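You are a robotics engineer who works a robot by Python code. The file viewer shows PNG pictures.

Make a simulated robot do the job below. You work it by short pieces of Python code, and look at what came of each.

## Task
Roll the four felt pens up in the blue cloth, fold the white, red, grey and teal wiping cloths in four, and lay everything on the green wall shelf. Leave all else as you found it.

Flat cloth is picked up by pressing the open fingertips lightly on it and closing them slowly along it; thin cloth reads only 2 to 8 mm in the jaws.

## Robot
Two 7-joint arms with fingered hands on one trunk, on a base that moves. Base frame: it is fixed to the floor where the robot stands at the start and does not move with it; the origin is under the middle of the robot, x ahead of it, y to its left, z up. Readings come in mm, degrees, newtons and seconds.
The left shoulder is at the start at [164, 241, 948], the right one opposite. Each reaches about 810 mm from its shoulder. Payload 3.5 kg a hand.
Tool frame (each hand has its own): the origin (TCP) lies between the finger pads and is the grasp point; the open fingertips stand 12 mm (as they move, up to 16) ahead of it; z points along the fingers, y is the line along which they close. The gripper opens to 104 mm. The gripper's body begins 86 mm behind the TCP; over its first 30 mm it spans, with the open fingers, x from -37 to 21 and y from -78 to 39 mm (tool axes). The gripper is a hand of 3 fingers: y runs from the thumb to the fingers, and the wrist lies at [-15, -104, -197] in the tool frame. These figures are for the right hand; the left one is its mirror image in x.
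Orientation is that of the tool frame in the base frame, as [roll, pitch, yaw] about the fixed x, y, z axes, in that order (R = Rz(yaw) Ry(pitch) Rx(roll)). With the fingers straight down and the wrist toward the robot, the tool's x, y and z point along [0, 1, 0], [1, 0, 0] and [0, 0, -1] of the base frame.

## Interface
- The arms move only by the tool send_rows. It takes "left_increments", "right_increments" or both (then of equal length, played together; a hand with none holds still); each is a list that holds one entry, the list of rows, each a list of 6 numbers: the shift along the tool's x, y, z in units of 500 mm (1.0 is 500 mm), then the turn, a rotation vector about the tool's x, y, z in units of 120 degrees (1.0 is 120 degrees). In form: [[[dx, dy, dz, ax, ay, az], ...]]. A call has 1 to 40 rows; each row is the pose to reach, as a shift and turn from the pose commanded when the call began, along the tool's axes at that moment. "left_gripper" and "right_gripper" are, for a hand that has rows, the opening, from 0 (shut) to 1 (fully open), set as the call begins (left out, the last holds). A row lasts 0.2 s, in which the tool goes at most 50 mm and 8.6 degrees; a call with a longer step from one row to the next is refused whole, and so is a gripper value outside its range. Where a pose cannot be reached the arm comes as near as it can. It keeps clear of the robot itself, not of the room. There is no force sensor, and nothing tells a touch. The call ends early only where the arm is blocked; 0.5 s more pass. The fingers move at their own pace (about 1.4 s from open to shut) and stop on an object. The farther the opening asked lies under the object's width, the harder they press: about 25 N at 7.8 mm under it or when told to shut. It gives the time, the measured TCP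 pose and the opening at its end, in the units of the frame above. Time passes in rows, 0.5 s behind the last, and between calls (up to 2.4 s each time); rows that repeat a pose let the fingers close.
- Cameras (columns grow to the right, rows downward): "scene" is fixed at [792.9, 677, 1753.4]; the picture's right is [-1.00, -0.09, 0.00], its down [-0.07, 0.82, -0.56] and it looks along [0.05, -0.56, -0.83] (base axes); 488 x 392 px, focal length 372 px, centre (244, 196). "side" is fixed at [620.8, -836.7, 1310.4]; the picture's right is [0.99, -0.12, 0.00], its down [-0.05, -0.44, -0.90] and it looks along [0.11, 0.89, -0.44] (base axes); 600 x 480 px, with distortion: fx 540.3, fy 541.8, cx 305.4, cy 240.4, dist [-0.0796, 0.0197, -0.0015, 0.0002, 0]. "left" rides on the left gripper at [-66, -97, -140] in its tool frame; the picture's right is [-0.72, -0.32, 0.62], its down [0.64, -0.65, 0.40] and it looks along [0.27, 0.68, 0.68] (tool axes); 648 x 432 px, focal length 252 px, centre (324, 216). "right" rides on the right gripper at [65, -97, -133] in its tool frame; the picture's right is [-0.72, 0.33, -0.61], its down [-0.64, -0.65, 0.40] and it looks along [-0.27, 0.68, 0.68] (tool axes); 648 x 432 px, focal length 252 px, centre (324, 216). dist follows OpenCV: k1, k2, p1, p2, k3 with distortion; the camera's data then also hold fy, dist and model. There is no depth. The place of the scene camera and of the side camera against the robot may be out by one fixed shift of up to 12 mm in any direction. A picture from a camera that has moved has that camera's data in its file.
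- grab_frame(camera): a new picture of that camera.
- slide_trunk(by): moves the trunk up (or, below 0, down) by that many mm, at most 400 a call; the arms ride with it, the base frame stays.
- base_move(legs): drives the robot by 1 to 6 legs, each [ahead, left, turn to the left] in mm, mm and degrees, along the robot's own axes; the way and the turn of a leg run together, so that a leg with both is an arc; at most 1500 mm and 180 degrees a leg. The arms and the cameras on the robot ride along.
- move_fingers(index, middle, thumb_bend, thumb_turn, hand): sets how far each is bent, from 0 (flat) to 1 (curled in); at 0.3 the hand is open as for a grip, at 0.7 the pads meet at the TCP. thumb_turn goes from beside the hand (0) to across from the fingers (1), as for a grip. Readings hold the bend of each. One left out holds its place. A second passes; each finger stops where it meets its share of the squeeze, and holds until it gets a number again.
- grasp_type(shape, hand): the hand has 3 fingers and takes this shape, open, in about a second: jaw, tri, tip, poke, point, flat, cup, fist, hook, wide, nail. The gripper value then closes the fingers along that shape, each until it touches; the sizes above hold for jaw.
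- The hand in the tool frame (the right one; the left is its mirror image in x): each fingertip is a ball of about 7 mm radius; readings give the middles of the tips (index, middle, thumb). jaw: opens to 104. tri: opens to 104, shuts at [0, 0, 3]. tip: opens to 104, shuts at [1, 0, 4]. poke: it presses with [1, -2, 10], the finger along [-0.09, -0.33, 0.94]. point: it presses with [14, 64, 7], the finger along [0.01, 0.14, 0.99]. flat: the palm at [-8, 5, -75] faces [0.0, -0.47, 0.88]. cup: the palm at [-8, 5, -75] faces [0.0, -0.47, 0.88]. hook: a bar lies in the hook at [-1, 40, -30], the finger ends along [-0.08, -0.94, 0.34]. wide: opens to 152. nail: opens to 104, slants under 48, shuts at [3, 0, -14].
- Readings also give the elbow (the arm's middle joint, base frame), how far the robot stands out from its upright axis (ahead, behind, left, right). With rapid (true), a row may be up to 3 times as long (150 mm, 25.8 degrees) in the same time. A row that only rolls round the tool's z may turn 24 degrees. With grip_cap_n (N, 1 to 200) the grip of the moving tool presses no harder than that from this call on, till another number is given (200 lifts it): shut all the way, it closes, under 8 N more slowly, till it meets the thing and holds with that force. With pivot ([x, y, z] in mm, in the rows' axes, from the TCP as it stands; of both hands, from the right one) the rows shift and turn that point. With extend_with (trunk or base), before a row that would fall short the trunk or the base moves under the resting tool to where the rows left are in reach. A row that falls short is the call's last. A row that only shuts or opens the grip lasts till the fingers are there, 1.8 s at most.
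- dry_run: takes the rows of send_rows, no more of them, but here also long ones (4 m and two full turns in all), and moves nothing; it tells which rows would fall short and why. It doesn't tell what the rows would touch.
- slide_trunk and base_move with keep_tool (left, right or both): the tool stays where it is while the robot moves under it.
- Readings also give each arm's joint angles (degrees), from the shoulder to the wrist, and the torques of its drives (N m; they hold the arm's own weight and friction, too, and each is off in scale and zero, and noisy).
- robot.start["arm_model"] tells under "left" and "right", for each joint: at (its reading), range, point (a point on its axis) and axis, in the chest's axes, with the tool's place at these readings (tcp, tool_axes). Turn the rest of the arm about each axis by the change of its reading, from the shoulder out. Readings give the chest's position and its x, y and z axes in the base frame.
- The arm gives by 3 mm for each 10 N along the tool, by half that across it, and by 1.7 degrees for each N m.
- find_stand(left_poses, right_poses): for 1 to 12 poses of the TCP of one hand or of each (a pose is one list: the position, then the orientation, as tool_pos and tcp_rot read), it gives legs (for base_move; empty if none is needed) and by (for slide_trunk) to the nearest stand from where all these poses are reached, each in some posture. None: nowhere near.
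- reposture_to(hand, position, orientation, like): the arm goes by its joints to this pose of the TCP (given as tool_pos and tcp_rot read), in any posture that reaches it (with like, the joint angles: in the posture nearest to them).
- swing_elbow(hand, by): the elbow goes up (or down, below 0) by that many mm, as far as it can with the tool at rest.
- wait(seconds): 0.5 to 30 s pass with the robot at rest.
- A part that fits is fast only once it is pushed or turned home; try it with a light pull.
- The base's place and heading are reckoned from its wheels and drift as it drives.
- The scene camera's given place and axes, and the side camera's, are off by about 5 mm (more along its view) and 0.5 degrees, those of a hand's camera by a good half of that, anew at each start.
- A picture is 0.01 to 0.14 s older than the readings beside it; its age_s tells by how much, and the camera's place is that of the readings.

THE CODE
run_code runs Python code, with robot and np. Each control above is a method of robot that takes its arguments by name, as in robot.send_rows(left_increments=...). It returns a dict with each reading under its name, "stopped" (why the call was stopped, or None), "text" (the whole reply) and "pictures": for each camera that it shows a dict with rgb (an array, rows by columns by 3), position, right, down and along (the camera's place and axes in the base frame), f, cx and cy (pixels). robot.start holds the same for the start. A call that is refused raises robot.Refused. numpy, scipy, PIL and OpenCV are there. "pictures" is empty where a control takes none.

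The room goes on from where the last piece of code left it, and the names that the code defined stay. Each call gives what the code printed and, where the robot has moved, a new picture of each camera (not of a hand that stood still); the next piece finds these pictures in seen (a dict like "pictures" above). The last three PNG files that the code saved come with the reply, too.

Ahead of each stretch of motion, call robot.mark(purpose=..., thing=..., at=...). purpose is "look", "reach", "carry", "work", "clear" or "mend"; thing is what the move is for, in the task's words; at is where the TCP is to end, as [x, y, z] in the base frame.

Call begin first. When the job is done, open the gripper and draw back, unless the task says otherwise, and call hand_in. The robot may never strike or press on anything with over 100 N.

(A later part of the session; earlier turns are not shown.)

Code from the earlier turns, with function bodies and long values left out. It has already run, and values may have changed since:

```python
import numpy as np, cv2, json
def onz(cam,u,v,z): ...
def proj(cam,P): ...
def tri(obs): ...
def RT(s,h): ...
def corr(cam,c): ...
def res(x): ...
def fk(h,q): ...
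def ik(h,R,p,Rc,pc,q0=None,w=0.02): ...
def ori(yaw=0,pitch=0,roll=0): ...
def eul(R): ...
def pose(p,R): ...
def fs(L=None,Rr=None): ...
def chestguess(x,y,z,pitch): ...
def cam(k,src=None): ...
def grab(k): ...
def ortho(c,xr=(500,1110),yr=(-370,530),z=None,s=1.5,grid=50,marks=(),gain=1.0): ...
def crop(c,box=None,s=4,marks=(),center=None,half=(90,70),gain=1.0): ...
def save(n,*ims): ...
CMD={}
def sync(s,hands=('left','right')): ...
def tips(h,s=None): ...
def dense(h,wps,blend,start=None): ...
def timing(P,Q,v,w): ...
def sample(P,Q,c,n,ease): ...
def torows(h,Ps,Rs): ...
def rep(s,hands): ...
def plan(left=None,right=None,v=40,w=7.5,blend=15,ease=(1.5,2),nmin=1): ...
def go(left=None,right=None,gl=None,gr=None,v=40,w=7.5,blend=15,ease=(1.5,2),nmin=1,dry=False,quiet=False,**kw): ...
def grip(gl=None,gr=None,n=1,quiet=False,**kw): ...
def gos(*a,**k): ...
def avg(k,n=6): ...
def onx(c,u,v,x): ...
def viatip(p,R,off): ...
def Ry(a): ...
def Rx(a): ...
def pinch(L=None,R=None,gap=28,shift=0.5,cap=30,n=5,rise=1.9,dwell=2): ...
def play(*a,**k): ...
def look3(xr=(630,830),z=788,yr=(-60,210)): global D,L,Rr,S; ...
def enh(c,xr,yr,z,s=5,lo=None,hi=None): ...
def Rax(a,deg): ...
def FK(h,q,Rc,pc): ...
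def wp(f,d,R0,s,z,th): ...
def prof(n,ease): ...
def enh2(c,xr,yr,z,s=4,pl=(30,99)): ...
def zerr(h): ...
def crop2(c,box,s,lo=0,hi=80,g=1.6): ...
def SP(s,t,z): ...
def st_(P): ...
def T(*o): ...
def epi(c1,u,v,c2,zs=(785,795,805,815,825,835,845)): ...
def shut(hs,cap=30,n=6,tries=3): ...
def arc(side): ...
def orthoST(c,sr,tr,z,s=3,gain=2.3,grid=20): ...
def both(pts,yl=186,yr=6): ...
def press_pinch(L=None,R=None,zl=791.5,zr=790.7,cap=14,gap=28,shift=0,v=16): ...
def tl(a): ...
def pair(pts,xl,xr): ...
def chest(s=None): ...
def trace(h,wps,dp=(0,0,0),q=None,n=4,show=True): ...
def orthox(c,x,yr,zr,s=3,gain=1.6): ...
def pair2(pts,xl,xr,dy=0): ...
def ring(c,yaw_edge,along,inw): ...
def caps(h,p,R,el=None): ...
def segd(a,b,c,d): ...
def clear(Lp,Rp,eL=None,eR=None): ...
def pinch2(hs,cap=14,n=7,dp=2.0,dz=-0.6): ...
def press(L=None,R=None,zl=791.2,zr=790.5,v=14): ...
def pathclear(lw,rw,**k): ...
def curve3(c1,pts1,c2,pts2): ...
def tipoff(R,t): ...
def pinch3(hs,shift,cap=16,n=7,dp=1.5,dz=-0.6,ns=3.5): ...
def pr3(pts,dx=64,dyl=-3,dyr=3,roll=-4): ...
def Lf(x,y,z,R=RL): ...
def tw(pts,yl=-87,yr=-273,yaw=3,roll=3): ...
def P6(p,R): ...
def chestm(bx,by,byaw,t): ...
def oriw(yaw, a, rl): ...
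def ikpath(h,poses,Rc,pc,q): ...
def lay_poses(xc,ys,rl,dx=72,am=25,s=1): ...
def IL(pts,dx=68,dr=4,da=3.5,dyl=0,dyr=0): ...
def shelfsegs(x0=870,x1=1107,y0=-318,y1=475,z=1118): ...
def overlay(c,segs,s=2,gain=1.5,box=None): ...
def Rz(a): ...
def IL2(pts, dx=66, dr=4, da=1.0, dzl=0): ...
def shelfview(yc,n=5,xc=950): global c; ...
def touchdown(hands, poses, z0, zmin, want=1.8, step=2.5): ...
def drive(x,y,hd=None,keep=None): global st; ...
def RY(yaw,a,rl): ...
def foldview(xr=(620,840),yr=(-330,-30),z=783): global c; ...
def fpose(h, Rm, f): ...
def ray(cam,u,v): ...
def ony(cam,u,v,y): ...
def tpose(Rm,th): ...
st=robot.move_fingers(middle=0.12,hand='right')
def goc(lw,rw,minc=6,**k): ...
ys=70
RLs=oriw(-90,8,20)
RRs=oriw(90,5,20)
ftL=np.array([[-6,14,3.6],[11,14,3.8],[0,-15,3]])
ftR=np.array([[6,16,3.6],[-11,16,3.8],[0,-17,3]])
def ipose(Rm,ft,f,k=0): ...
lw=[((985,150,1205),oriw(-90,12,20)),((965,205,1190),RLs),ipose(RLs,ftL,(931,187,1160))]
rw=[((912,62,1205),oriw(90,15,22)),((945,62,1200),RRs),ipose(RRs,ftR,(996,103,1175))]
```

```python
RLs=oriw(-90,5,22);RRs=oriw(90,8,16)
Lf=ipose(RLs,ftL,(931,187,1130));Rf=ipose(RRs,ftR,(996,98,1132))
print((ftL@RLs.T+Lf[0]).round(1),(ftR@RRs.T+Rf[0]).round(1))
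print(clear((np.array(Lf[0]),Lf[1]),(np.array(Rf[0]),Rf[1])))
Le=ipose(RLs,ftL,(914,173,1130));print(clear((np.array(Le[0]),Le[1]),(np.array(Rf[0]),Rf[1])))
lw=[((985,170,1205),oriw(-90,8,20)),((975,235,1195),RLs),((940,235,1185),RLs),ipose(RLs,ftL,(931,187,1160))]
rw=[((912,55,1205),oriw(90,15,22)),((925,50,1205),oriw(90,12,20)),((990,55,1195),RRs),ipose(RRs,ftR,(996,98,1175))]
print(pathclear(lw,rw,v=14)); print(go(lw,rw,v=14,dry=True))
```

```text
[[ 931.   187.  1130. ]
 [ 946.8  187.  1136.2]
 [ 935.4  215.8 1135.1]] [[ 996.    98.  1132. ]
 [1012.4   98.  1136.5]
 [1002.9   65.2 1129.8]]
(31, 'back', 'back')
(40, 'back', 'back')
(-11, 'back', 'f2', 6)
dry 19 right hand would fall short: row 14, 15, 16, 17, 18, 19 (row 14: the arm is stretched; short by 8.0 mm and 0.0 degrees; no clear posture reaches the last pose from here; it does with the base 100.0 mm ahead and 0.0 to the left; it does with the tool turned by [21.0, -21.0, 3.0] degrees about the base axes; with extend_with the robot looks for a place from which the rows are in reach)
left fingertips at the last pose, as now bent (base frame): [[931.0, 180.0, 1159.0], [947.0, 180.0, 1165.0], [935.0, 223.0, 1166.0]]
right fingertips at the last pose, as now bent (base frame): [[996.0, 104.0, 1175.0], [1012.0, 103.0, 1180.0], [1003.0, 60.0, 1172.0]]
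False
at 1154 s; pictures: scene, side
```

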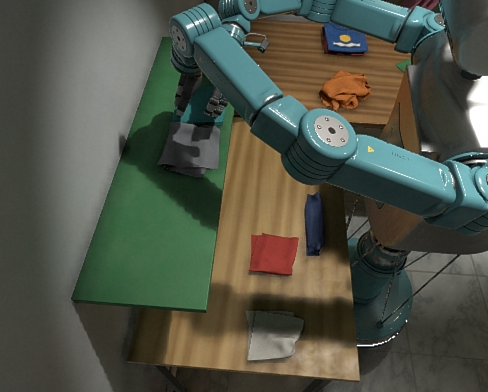

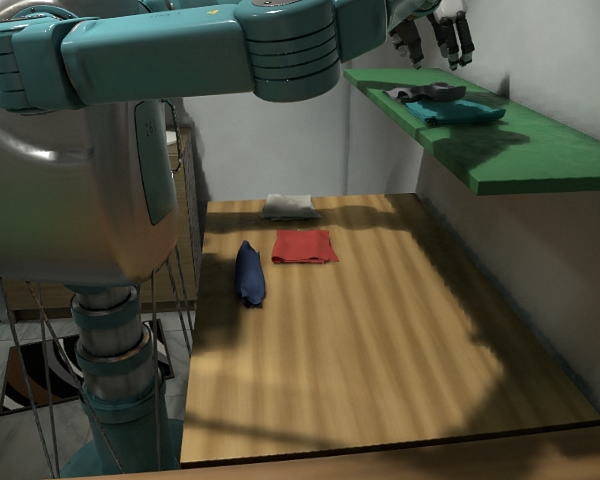

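```python
RLs=oriw(-90,4,31);RRs=oriw(90,5,27)
Lf=ipose(RLs,ftL,(931,187,1130));Rf=ipose(RRs,ftR,(994,97,1132))
print((ftL@RLs.T+Lf[0]).round(1),(ftR@RRs.T+Rf[0]).round(1))
print(clear((np.array(Lf[0]),Lf[1]),(np.array(Rf[0]),Rf[1])))
lw=[((990,180,1205),oriw(-90,8,20)),((985,245,1195),oriw(-90,4,24)),((940,245,1185),RLs),ipose(RLs,ftL,(931,190,1160))]
rw=[((908,45,1205),oriw(90,15,24)),((925,40,1205),oriw(90,10,26)),((985,50,1195),RRs),ipose(RRs,ftR,(994,97,1175))]
print(pathclear(lw,rw,v=14)); print(go(lw,rw,v=14,dry=True))
```

```text
[[ 931.   187.  1130. ]
 [ 945.7  187.  1138.6]
 [ 934.8  215.9 1135.3]] [[ 994.    97.  1132. ]
 [1009.2   97.  1139.5]
 [1000.4   64.1 1132.7]]
(24, 'back', 'back')
(9, 'back', 'f2', 6)
dry 21 ok
True
at 1154 s; pictures: scene, side
```

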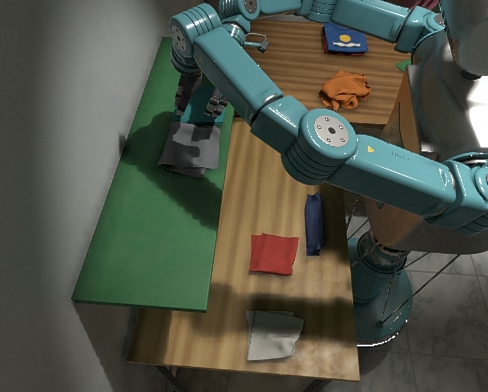

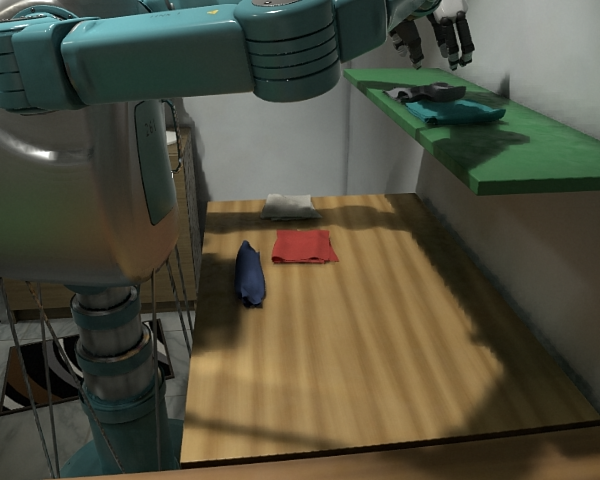

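```python
goc(lw,rw,gl=15,gr=19,v=16,w=4,blend=15)
print(tips('left'),tips('right'))
c={k:avg(k,5) for k in ['scene','side','left','right']}
save('a',ortho(c['left'],(860,1060),(20,240),z=1123,s=3.5,gain=1.9,grid=25),ortho(c['right'],(860,1060),(20,240),z=1123,s=3.5,gain=1.9,grid=25))
save('c',crop(c['left'],box=(260,140,520,400),s=3.4,gain=1.9),crop(c['right'],box=(160,150,420,400),s=3.4,gain=1.9))
```

```text
clear (9, 'back', 'f2', 5)
left p [ 932.9  203.5 1167. ] err [-0.9 -0.2 -0. ] rot err 0.3 w 16.5 q [105, 49, -81, 95, 98, -61, -48] tipz [1159.2 1168.5 1167.1]
right p [ 997.3   80.9 1180.2] err [-1.1  0.2  0.5] rot err 0.1 w 17.9 q [106, -1, -82, 37, 113, -60, -69] tipz [1175.5 1182.9 1175.9]
[[ 930.3  189.9 1159.2]
 [ 944.6  190.6 1168.5]
 [ 933.1  219.3 1167.1]] [[ 993.7   96.8 1175.5]
 [1008.8   96.9 1182.9]
 [ 999.2   64.9 1175.9]]
at 1158 s; pictures: scene, right, left, side, a.png, c.png
```

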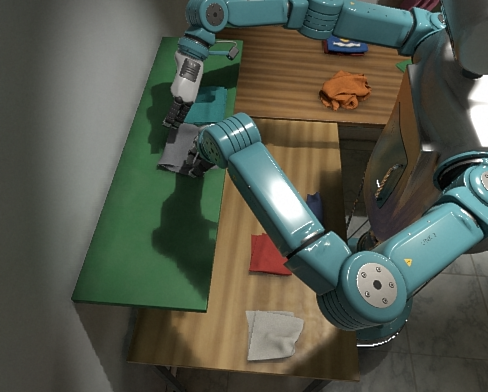

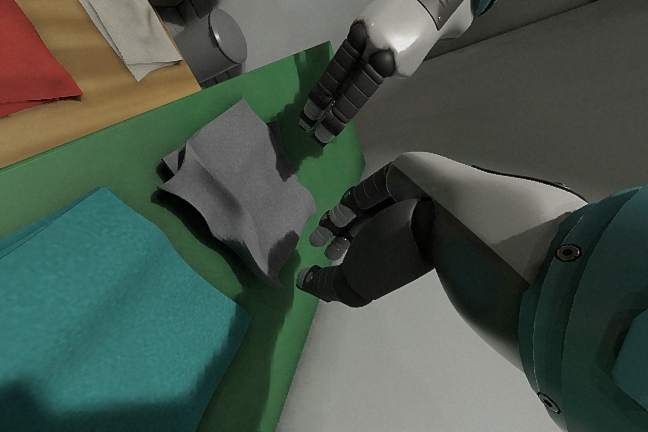

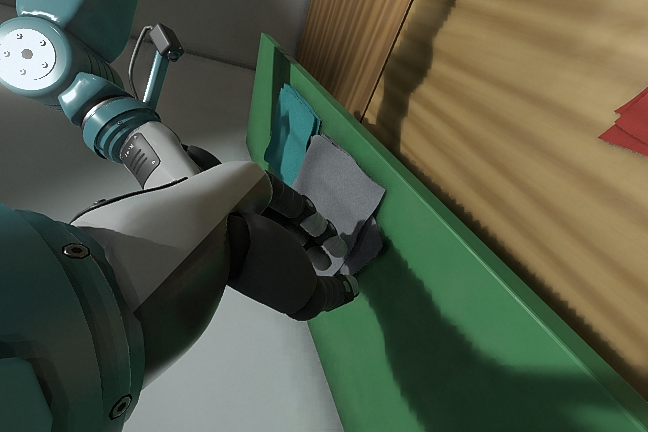

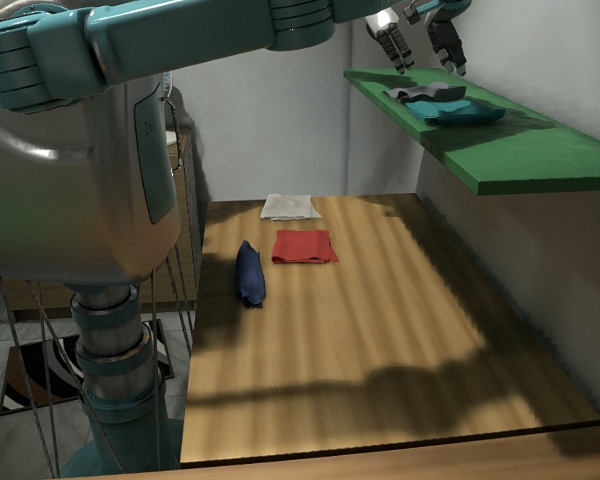

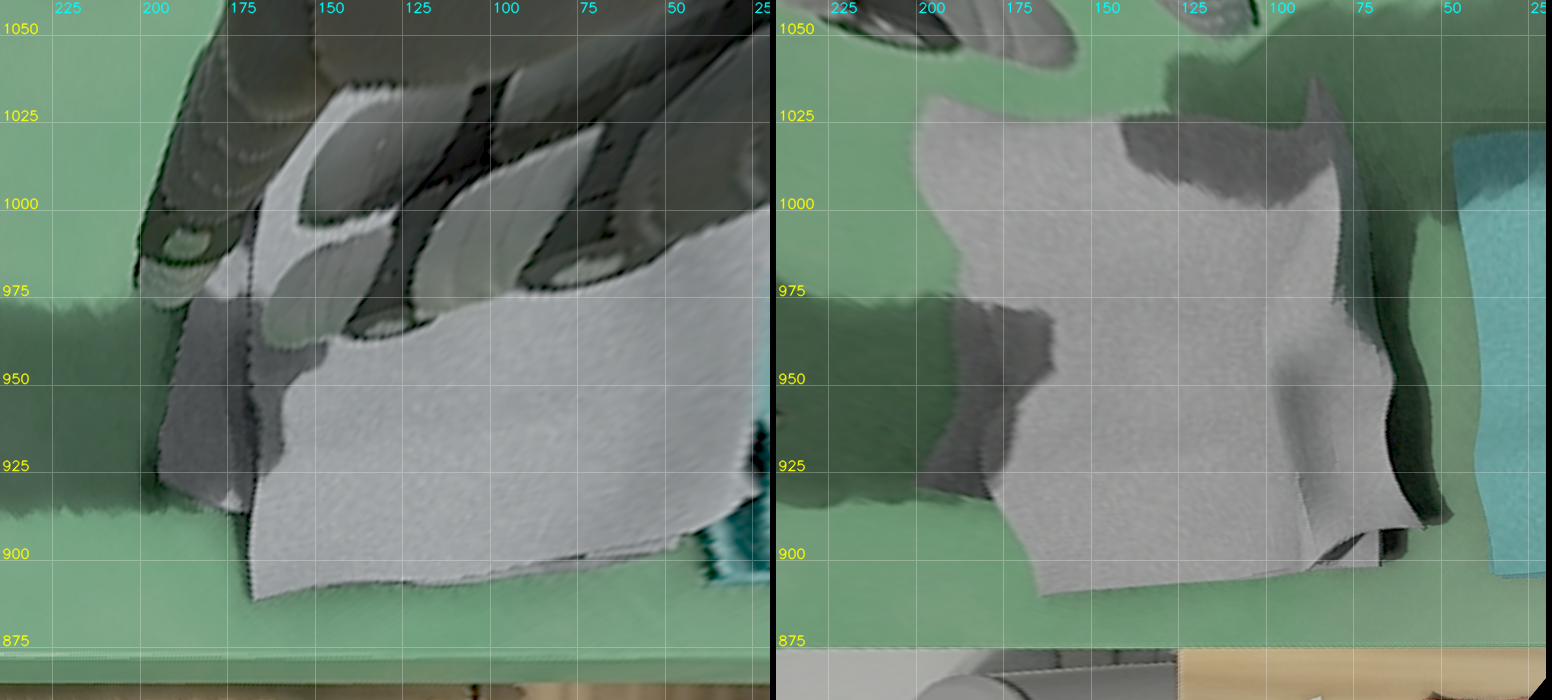

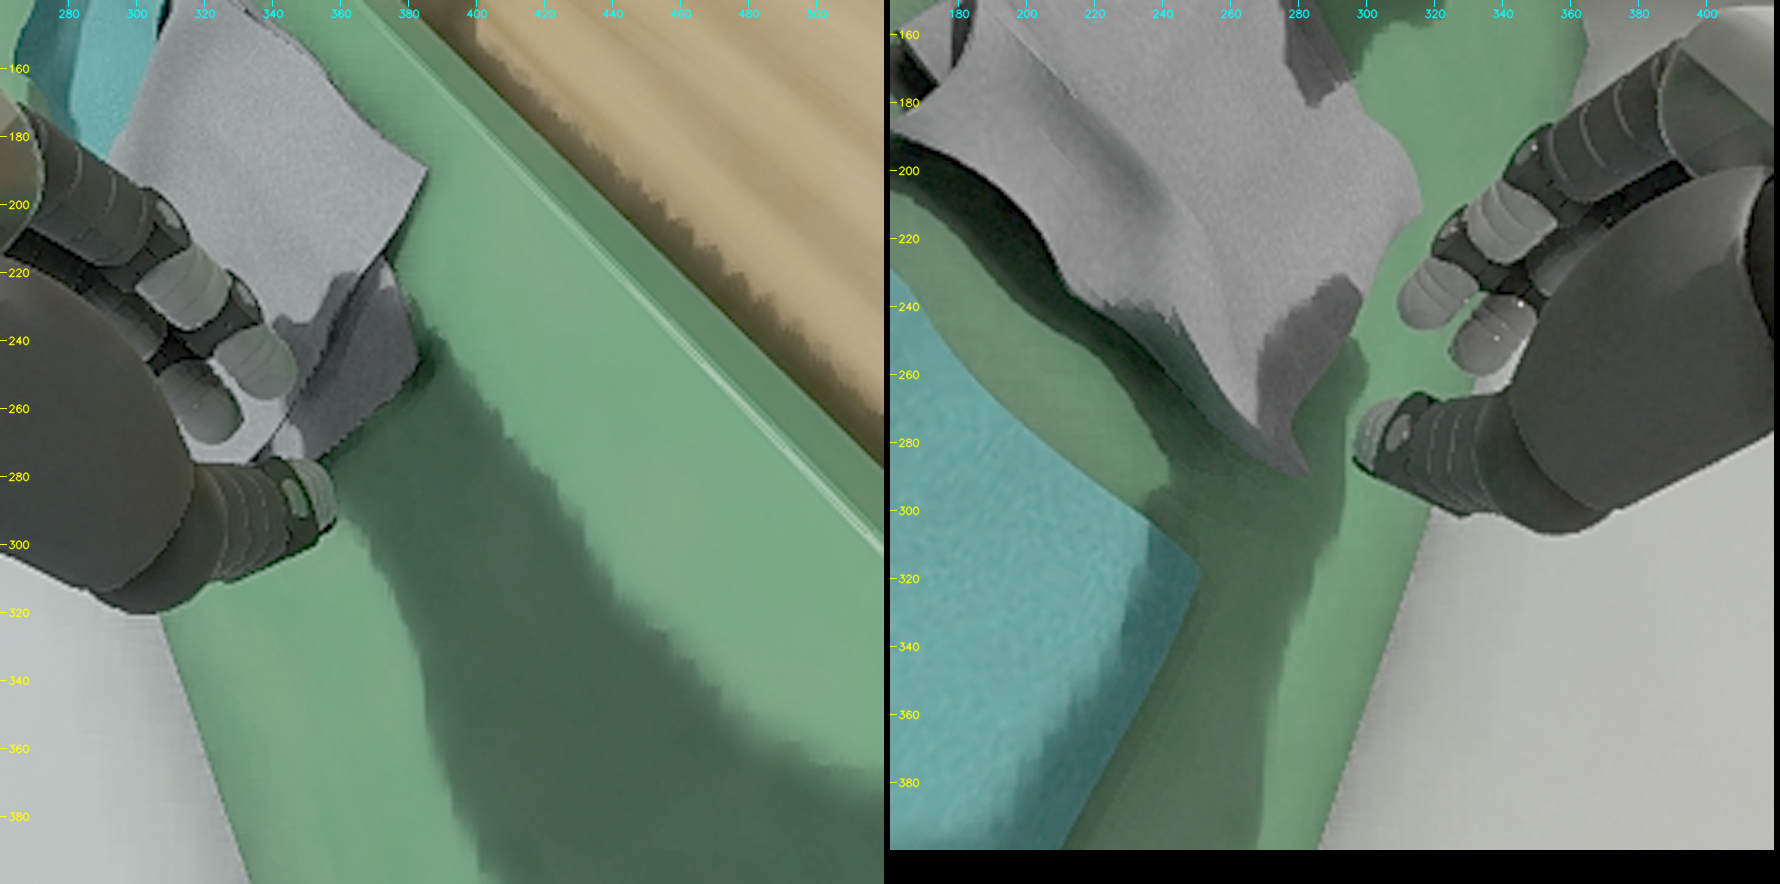

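```python
ftL=np.array(st['left_fingertips']);ftR=np.array(st['right_fingertips'])
gos([ipose(RLs,ftL,(932,186,1145)),ipose(RLs,ftL,(932,186,1134))],[ipose(RRs,ftR,(994,102,1155)),ipose(RRs,ftR,(994,102,1137))],v=7,blend=4,ease=(1.5,3),quiet=True)
print([round(zerr(h),1) for h in ('left','right')],tips('left')[:,2],tips('right')[:,2])
go([ipose(RLs,ftL,(932,186,1128))],[ipose(RRs,ftR,(994,102,1130))],v=3,ease=(1,2),quiet=True)
print([round(zerr(h),1) for h in ('left','right')],tips('left'),tips('right'))
c={k:avg(k,5) for k in ['scene','side','left','right']}
save('a',ortho(c['left'],(860,1060),(20,240),z=1123,s=3.5,gain=1.9,grid=25),ortho(c['right'],(860,1060),(20,240),z=1123,s=3.5,gain=1.9,grid=25))
```

```text
[np.float64(-0.2), np.float64(-0.1)] [1133.8 1143.1 1141.8] [1136.9 1144.3 1137.3]
[np.float64(1.0), np.float64(2.0)] [[ 931.   185.6 1129. ]
 [ 945.3  186.3 1138.3]
 [ 933.8  215.  1136.9]] [[ 993.4  101.6 1132. ]
 [1008.6  101.7 1139.4]
 [ 998.8   69.7 1132.4]]
at 1161 s; pictures: scene, right, left, side, a.png
```

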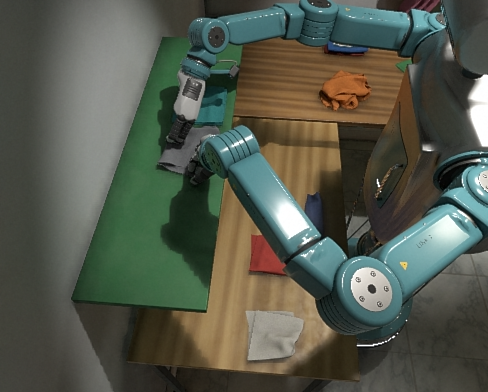

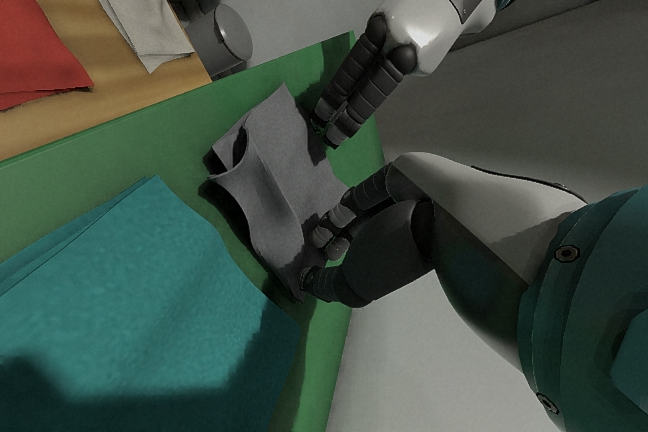

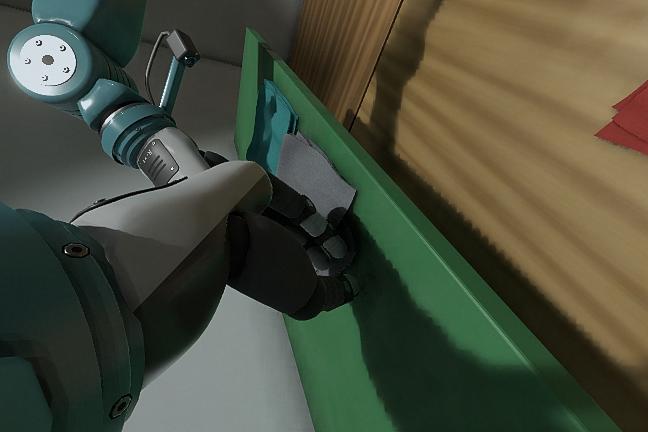

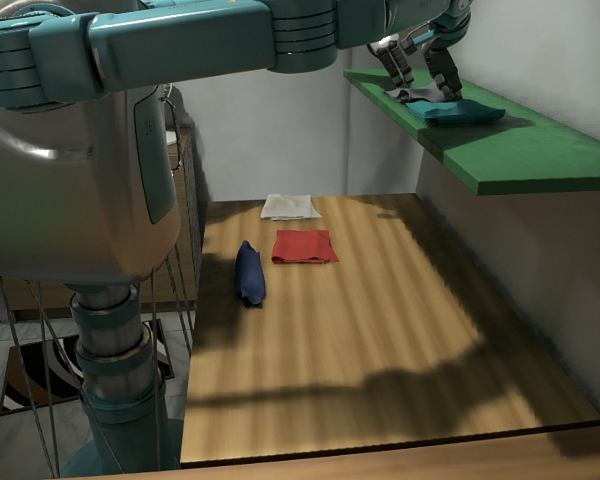

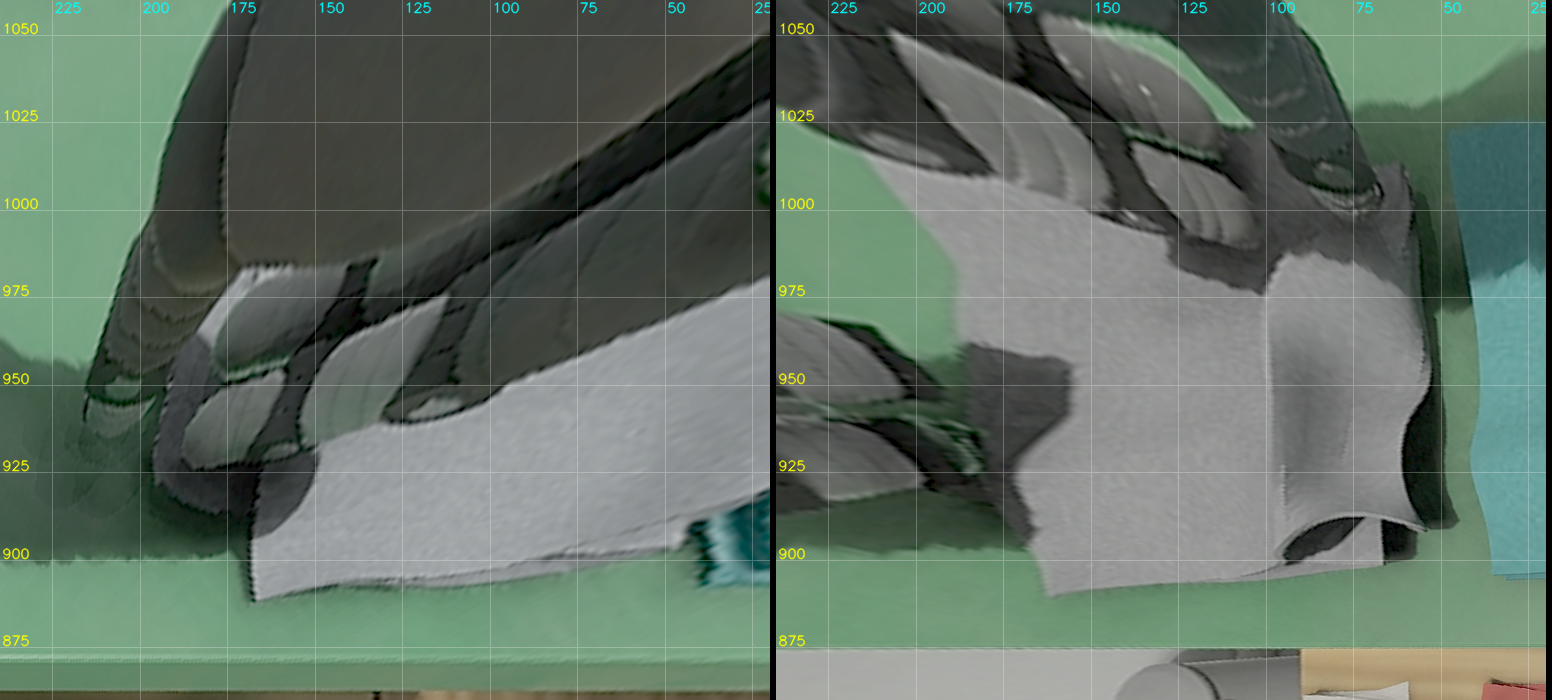

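```python
go([ipose(RLs,ftL,(931,185,1127.3)),ipose(RLs,ftL,(913,170,1127.8))],[ipose(RRs,ftR,(994,102,1129.5))],v=4,blend=1,ease=(1,2),quiet=True)
print([round(zerr(h),1) for h in ('left','right')],tips('left'),tips('right'))
c={k:avg(k,5) for k in ['scene','side','left','right']}
save('a',ortho(c['left'],(860,1060),(20,240),z=1123,s=3.5,gain=1.9,grid=25),ortho(c['right'],(860,1060),(20,240),z=1123,s=3.5,gain=1.9,grid=25))
save('c',crop(c['left'],box=(260,120,440,320),s=4.4,gain=2.1),crop(c['right'],box=(180,60,400,320),s=3.4,gain=1.9))
```

```text
[np.float64(1.4), np.float64(1.5)] [[ 911.9  170.8 1130. ]
 [ 926.6  171.7 1138.6]
 [ 915.8  200.5 1135.7]] [[ 993.1  101.6 1130.9]
 [1008.2  101.7 1138.4]
 [ 998.2   67.7 1131.6]]
at 1163 s; pictures: scene, left, side, a.png, c.png
```

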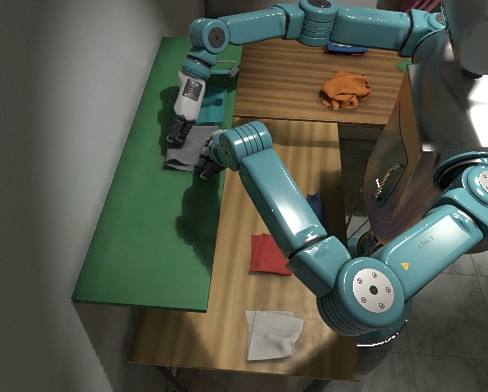

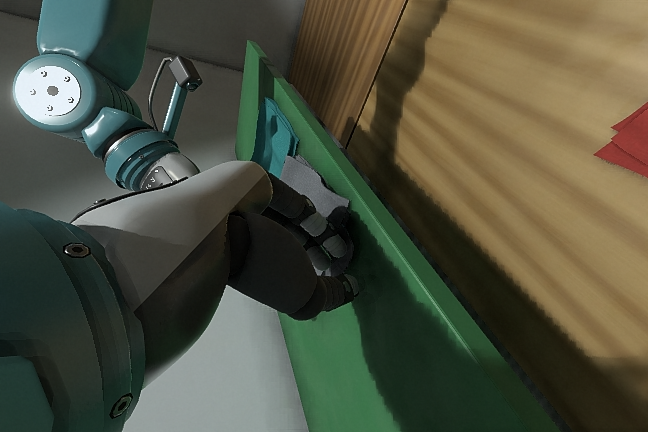

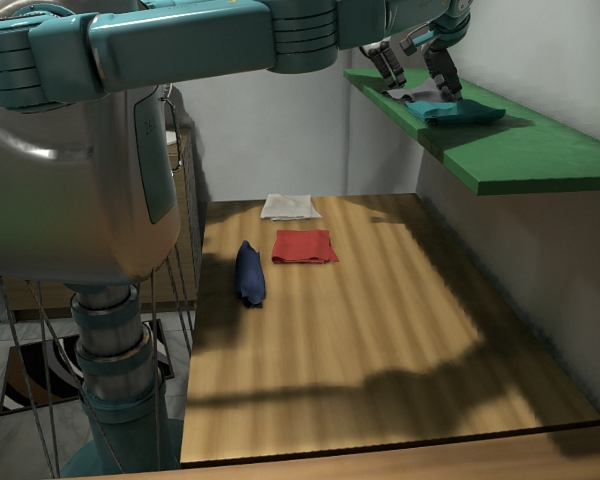

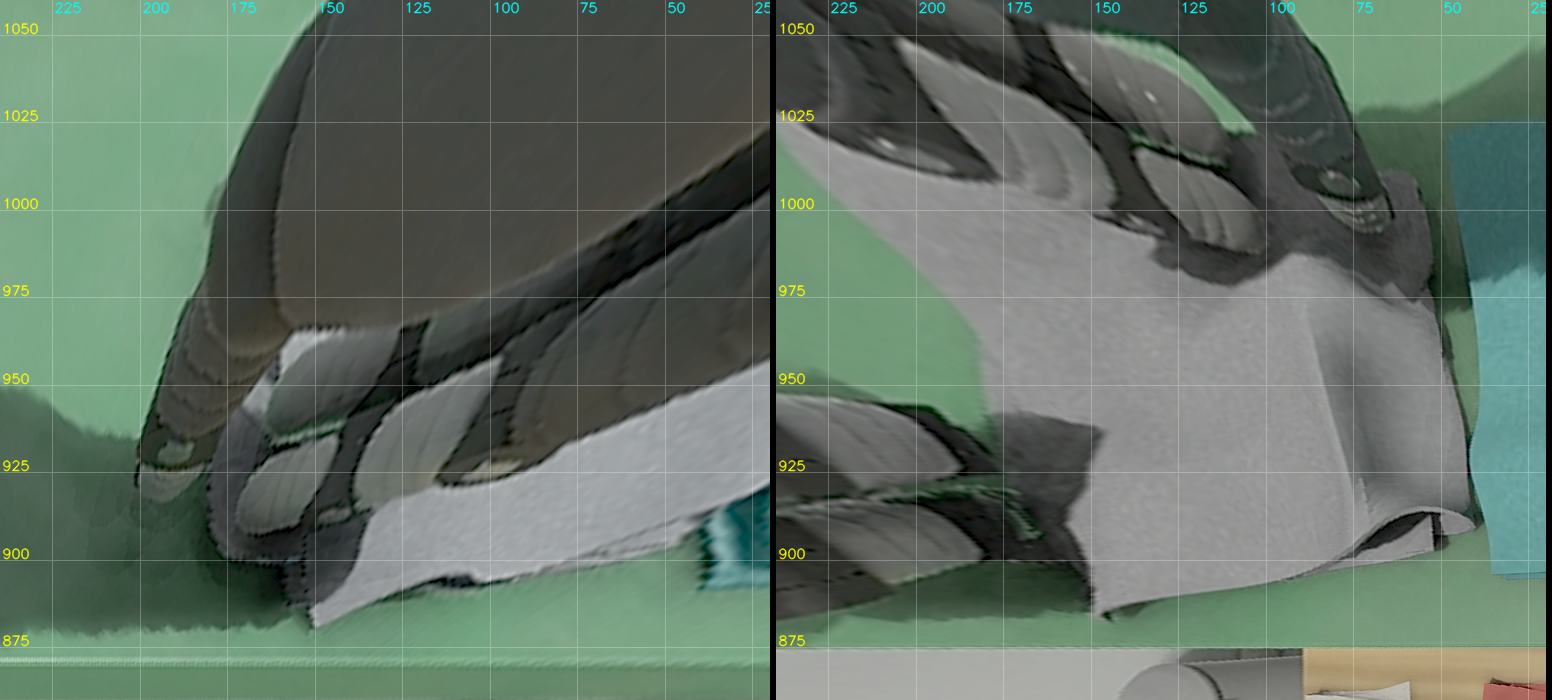

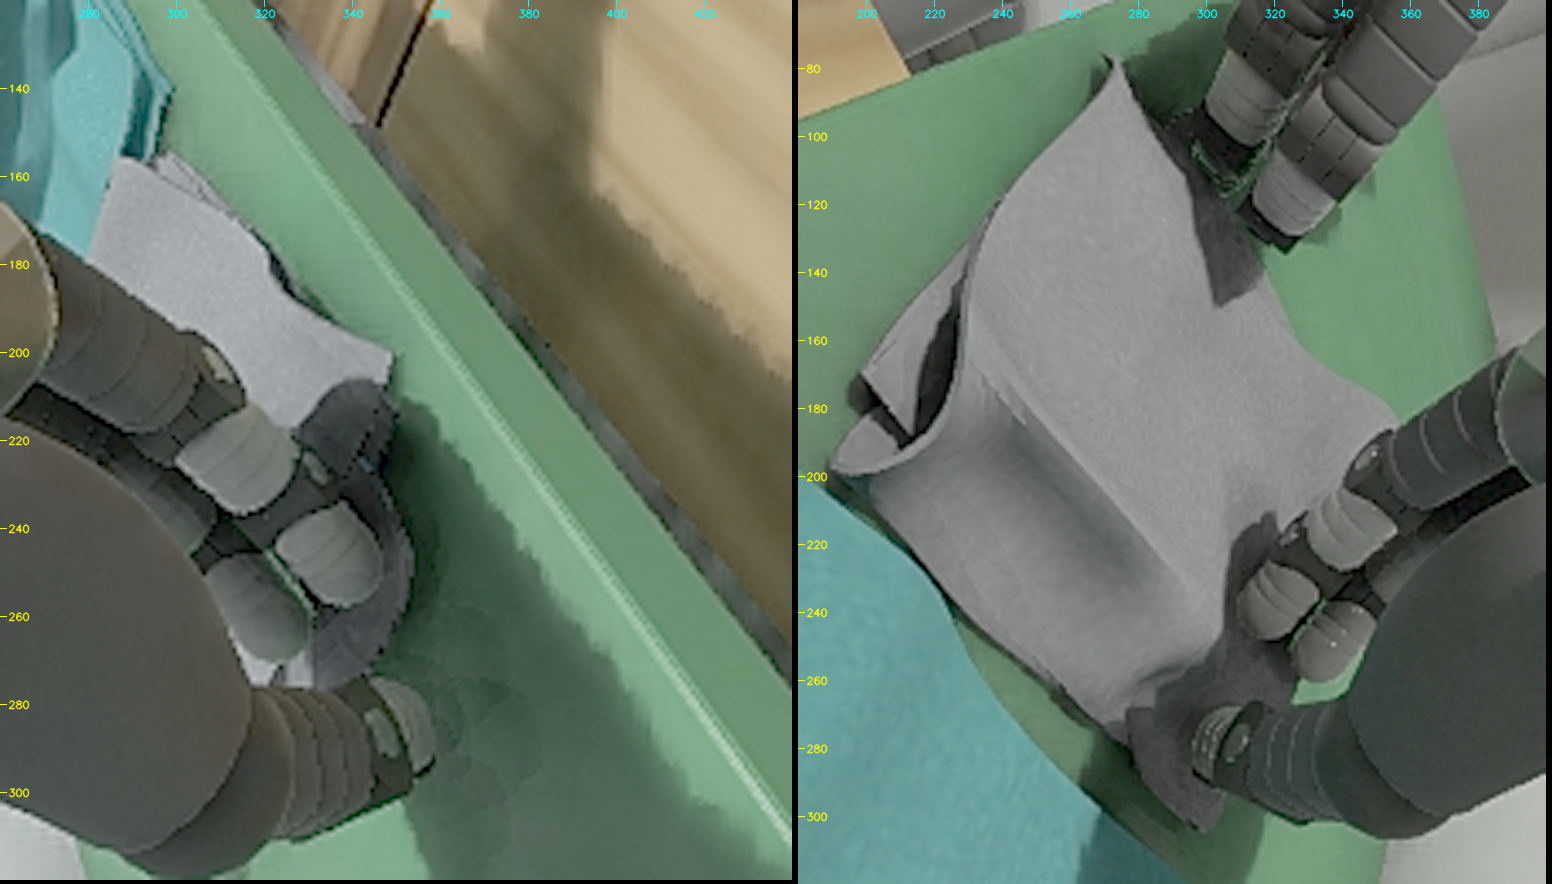

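```python
robot.mark(purpose='clear',thing='grey wiping cloth',at=[915,215,1195])
gos([ipose(RLs,ftL,(914,172,1140)),ipose(RLs,ftL,(915,200,1175))],None,v=9,blend=5,quiet=True)
goc([ipose(RLs,ftL,(900,240,1200))],[ipose(RRs,ftR,(994,100,1150)),ipose(RRs,ftR,(975,85,1200))],v=12,blend=8,quiet=True)
c={k:avg(k,5) for k in ['scene','side','left','right']}
save('a',ortho(c['left'],(860,1060),(20,240),z=1123,s=3,gain=1.9,grid=25),ortho(c['right'],(860,1060),(20,240),z=1123,s=3,gain=1.9,grid=25),ortho(c['scene'],(860,1060),(20,240),z=1123,s=3,gain=1.6,grid=25))
save('c',crop(c['left'],box=(280,120,480,320),s=4.4,gain=2.1),crop(c['right'],box=(160,100,380,360),s=3.4,gain=1.9))
save('b',crop(c['side'],center=(950,110,1140),half=(60,35),s=9,gain=1.5))
```

```text
clear (26, 'f2', 'back', 0)
at 1167 s; pictures: scene, right, left, side, a.png, c.png, b.png
```

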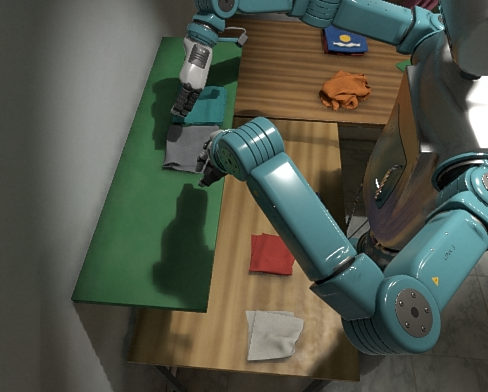

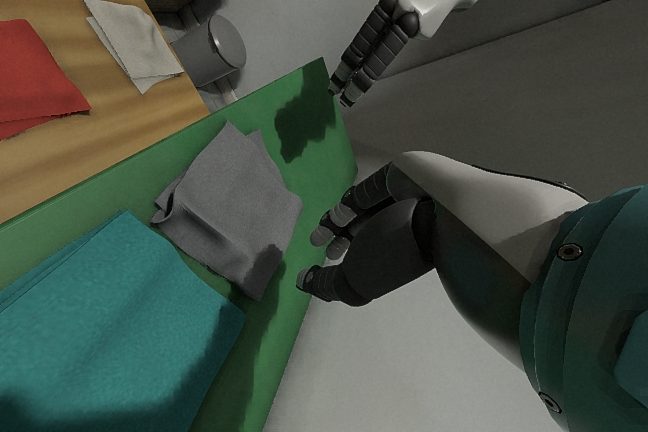

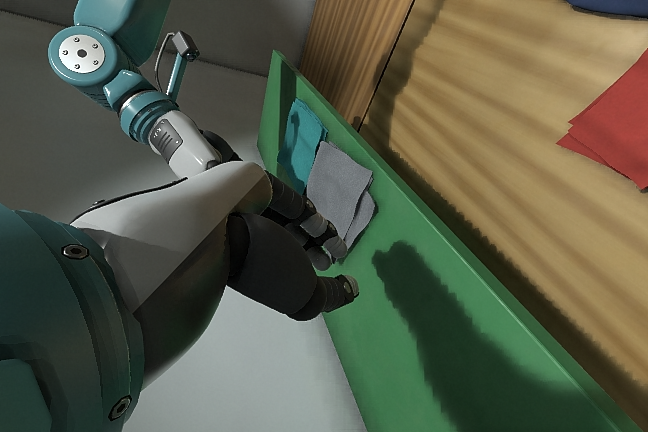

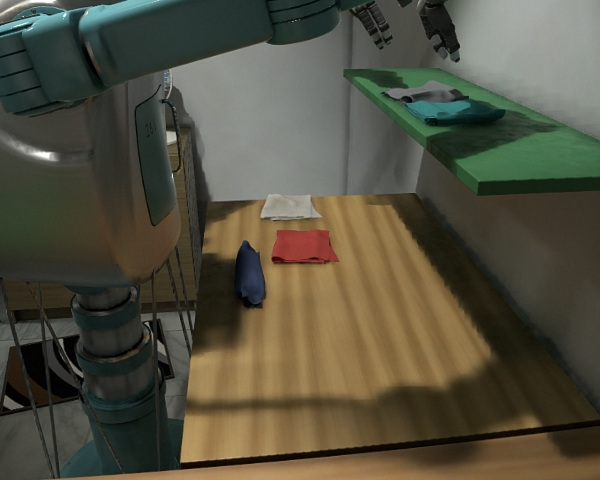

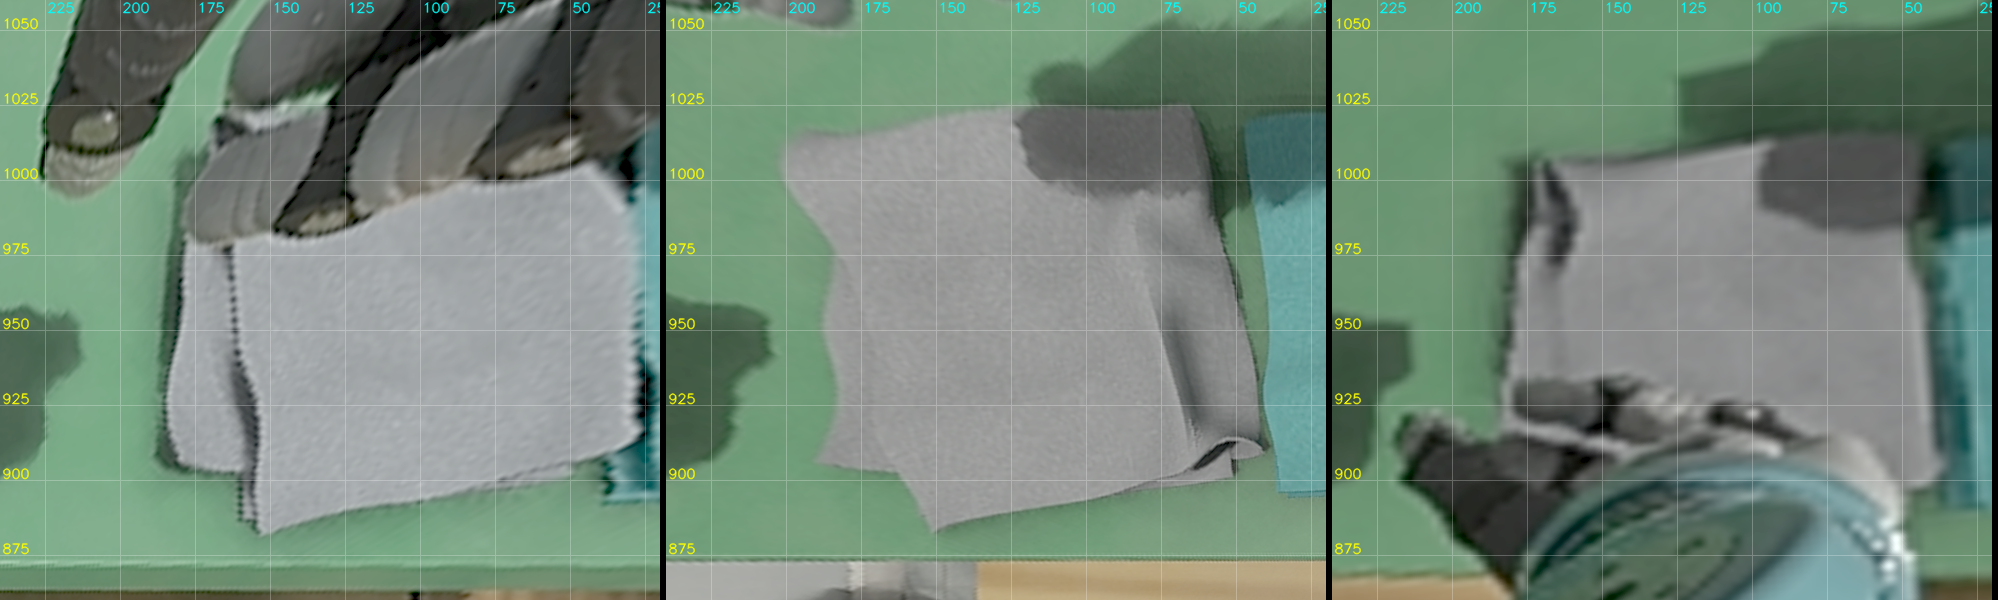

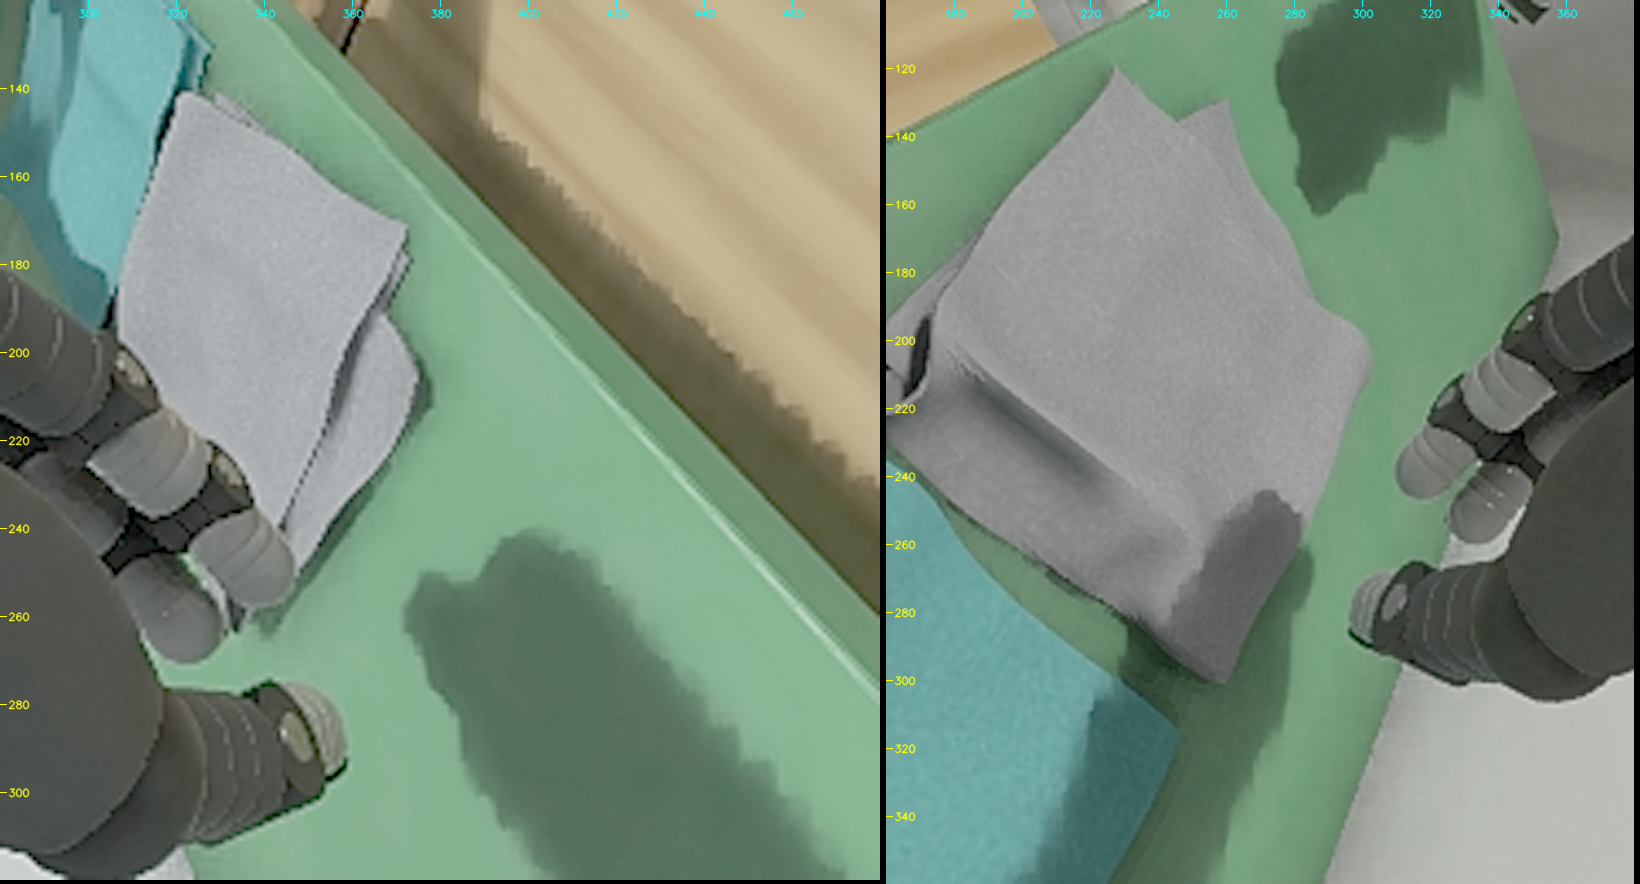

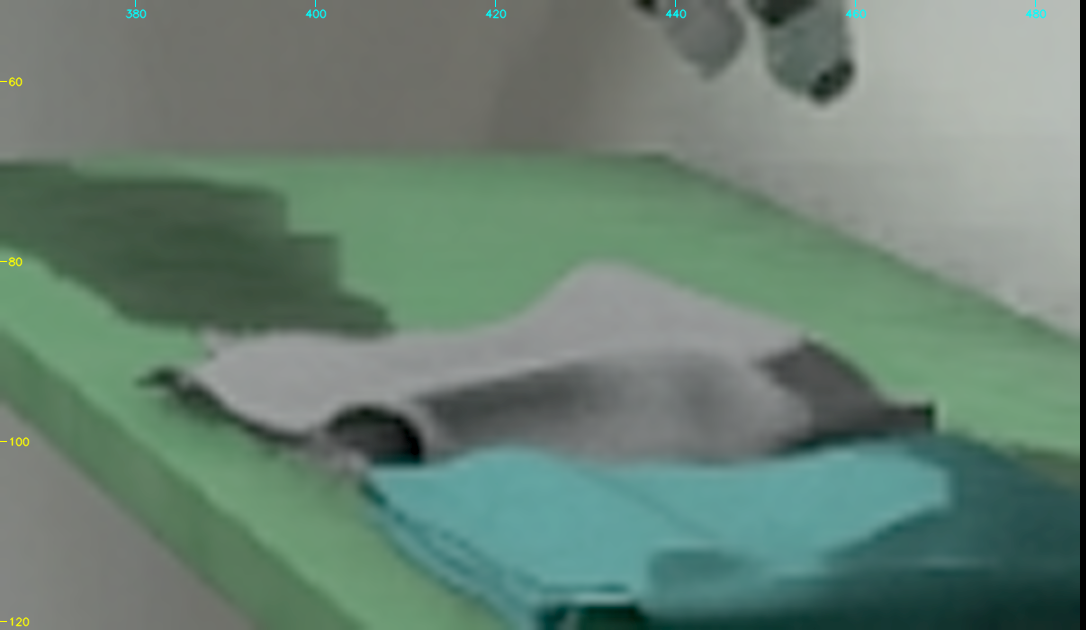

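```python
robot.mark(purpose='reach',thing='blue cloth with the four felt pens',at=[622,184,850])
drive(135,90,0)
c={k:avg(k,5) for k in ['scene','side','left','right']}
save('a',ortho(c['scene'],(510,830),(-60,520),z=795,s=2.2,gain=1.6,grid=25))
save('b',crop(c['side'],center=(680,200,790),half=(70,70),s=6,gain=1.5))
print(CMD['left'][1],CMD['right'][1],st['left_joint angles'],st['right_joint angles'])
```

```text
base None [130.6, 84.3, 0.3] [666.1, 325.8, 1207.5] [755.9, 147.7, 1204.6]
[ 666.1  325.8 1207.5] [ 755.9  147.7 1204.6] [109.7, 57.5, -77.7, 98.9, 104.2, -68.2, -51.1] [109.0, 4.6, -81.7, 48.2, 112.4, -60.4, -62.0]
at 1170 s; pictures: scene, right, left, side, a.png, b.png
```

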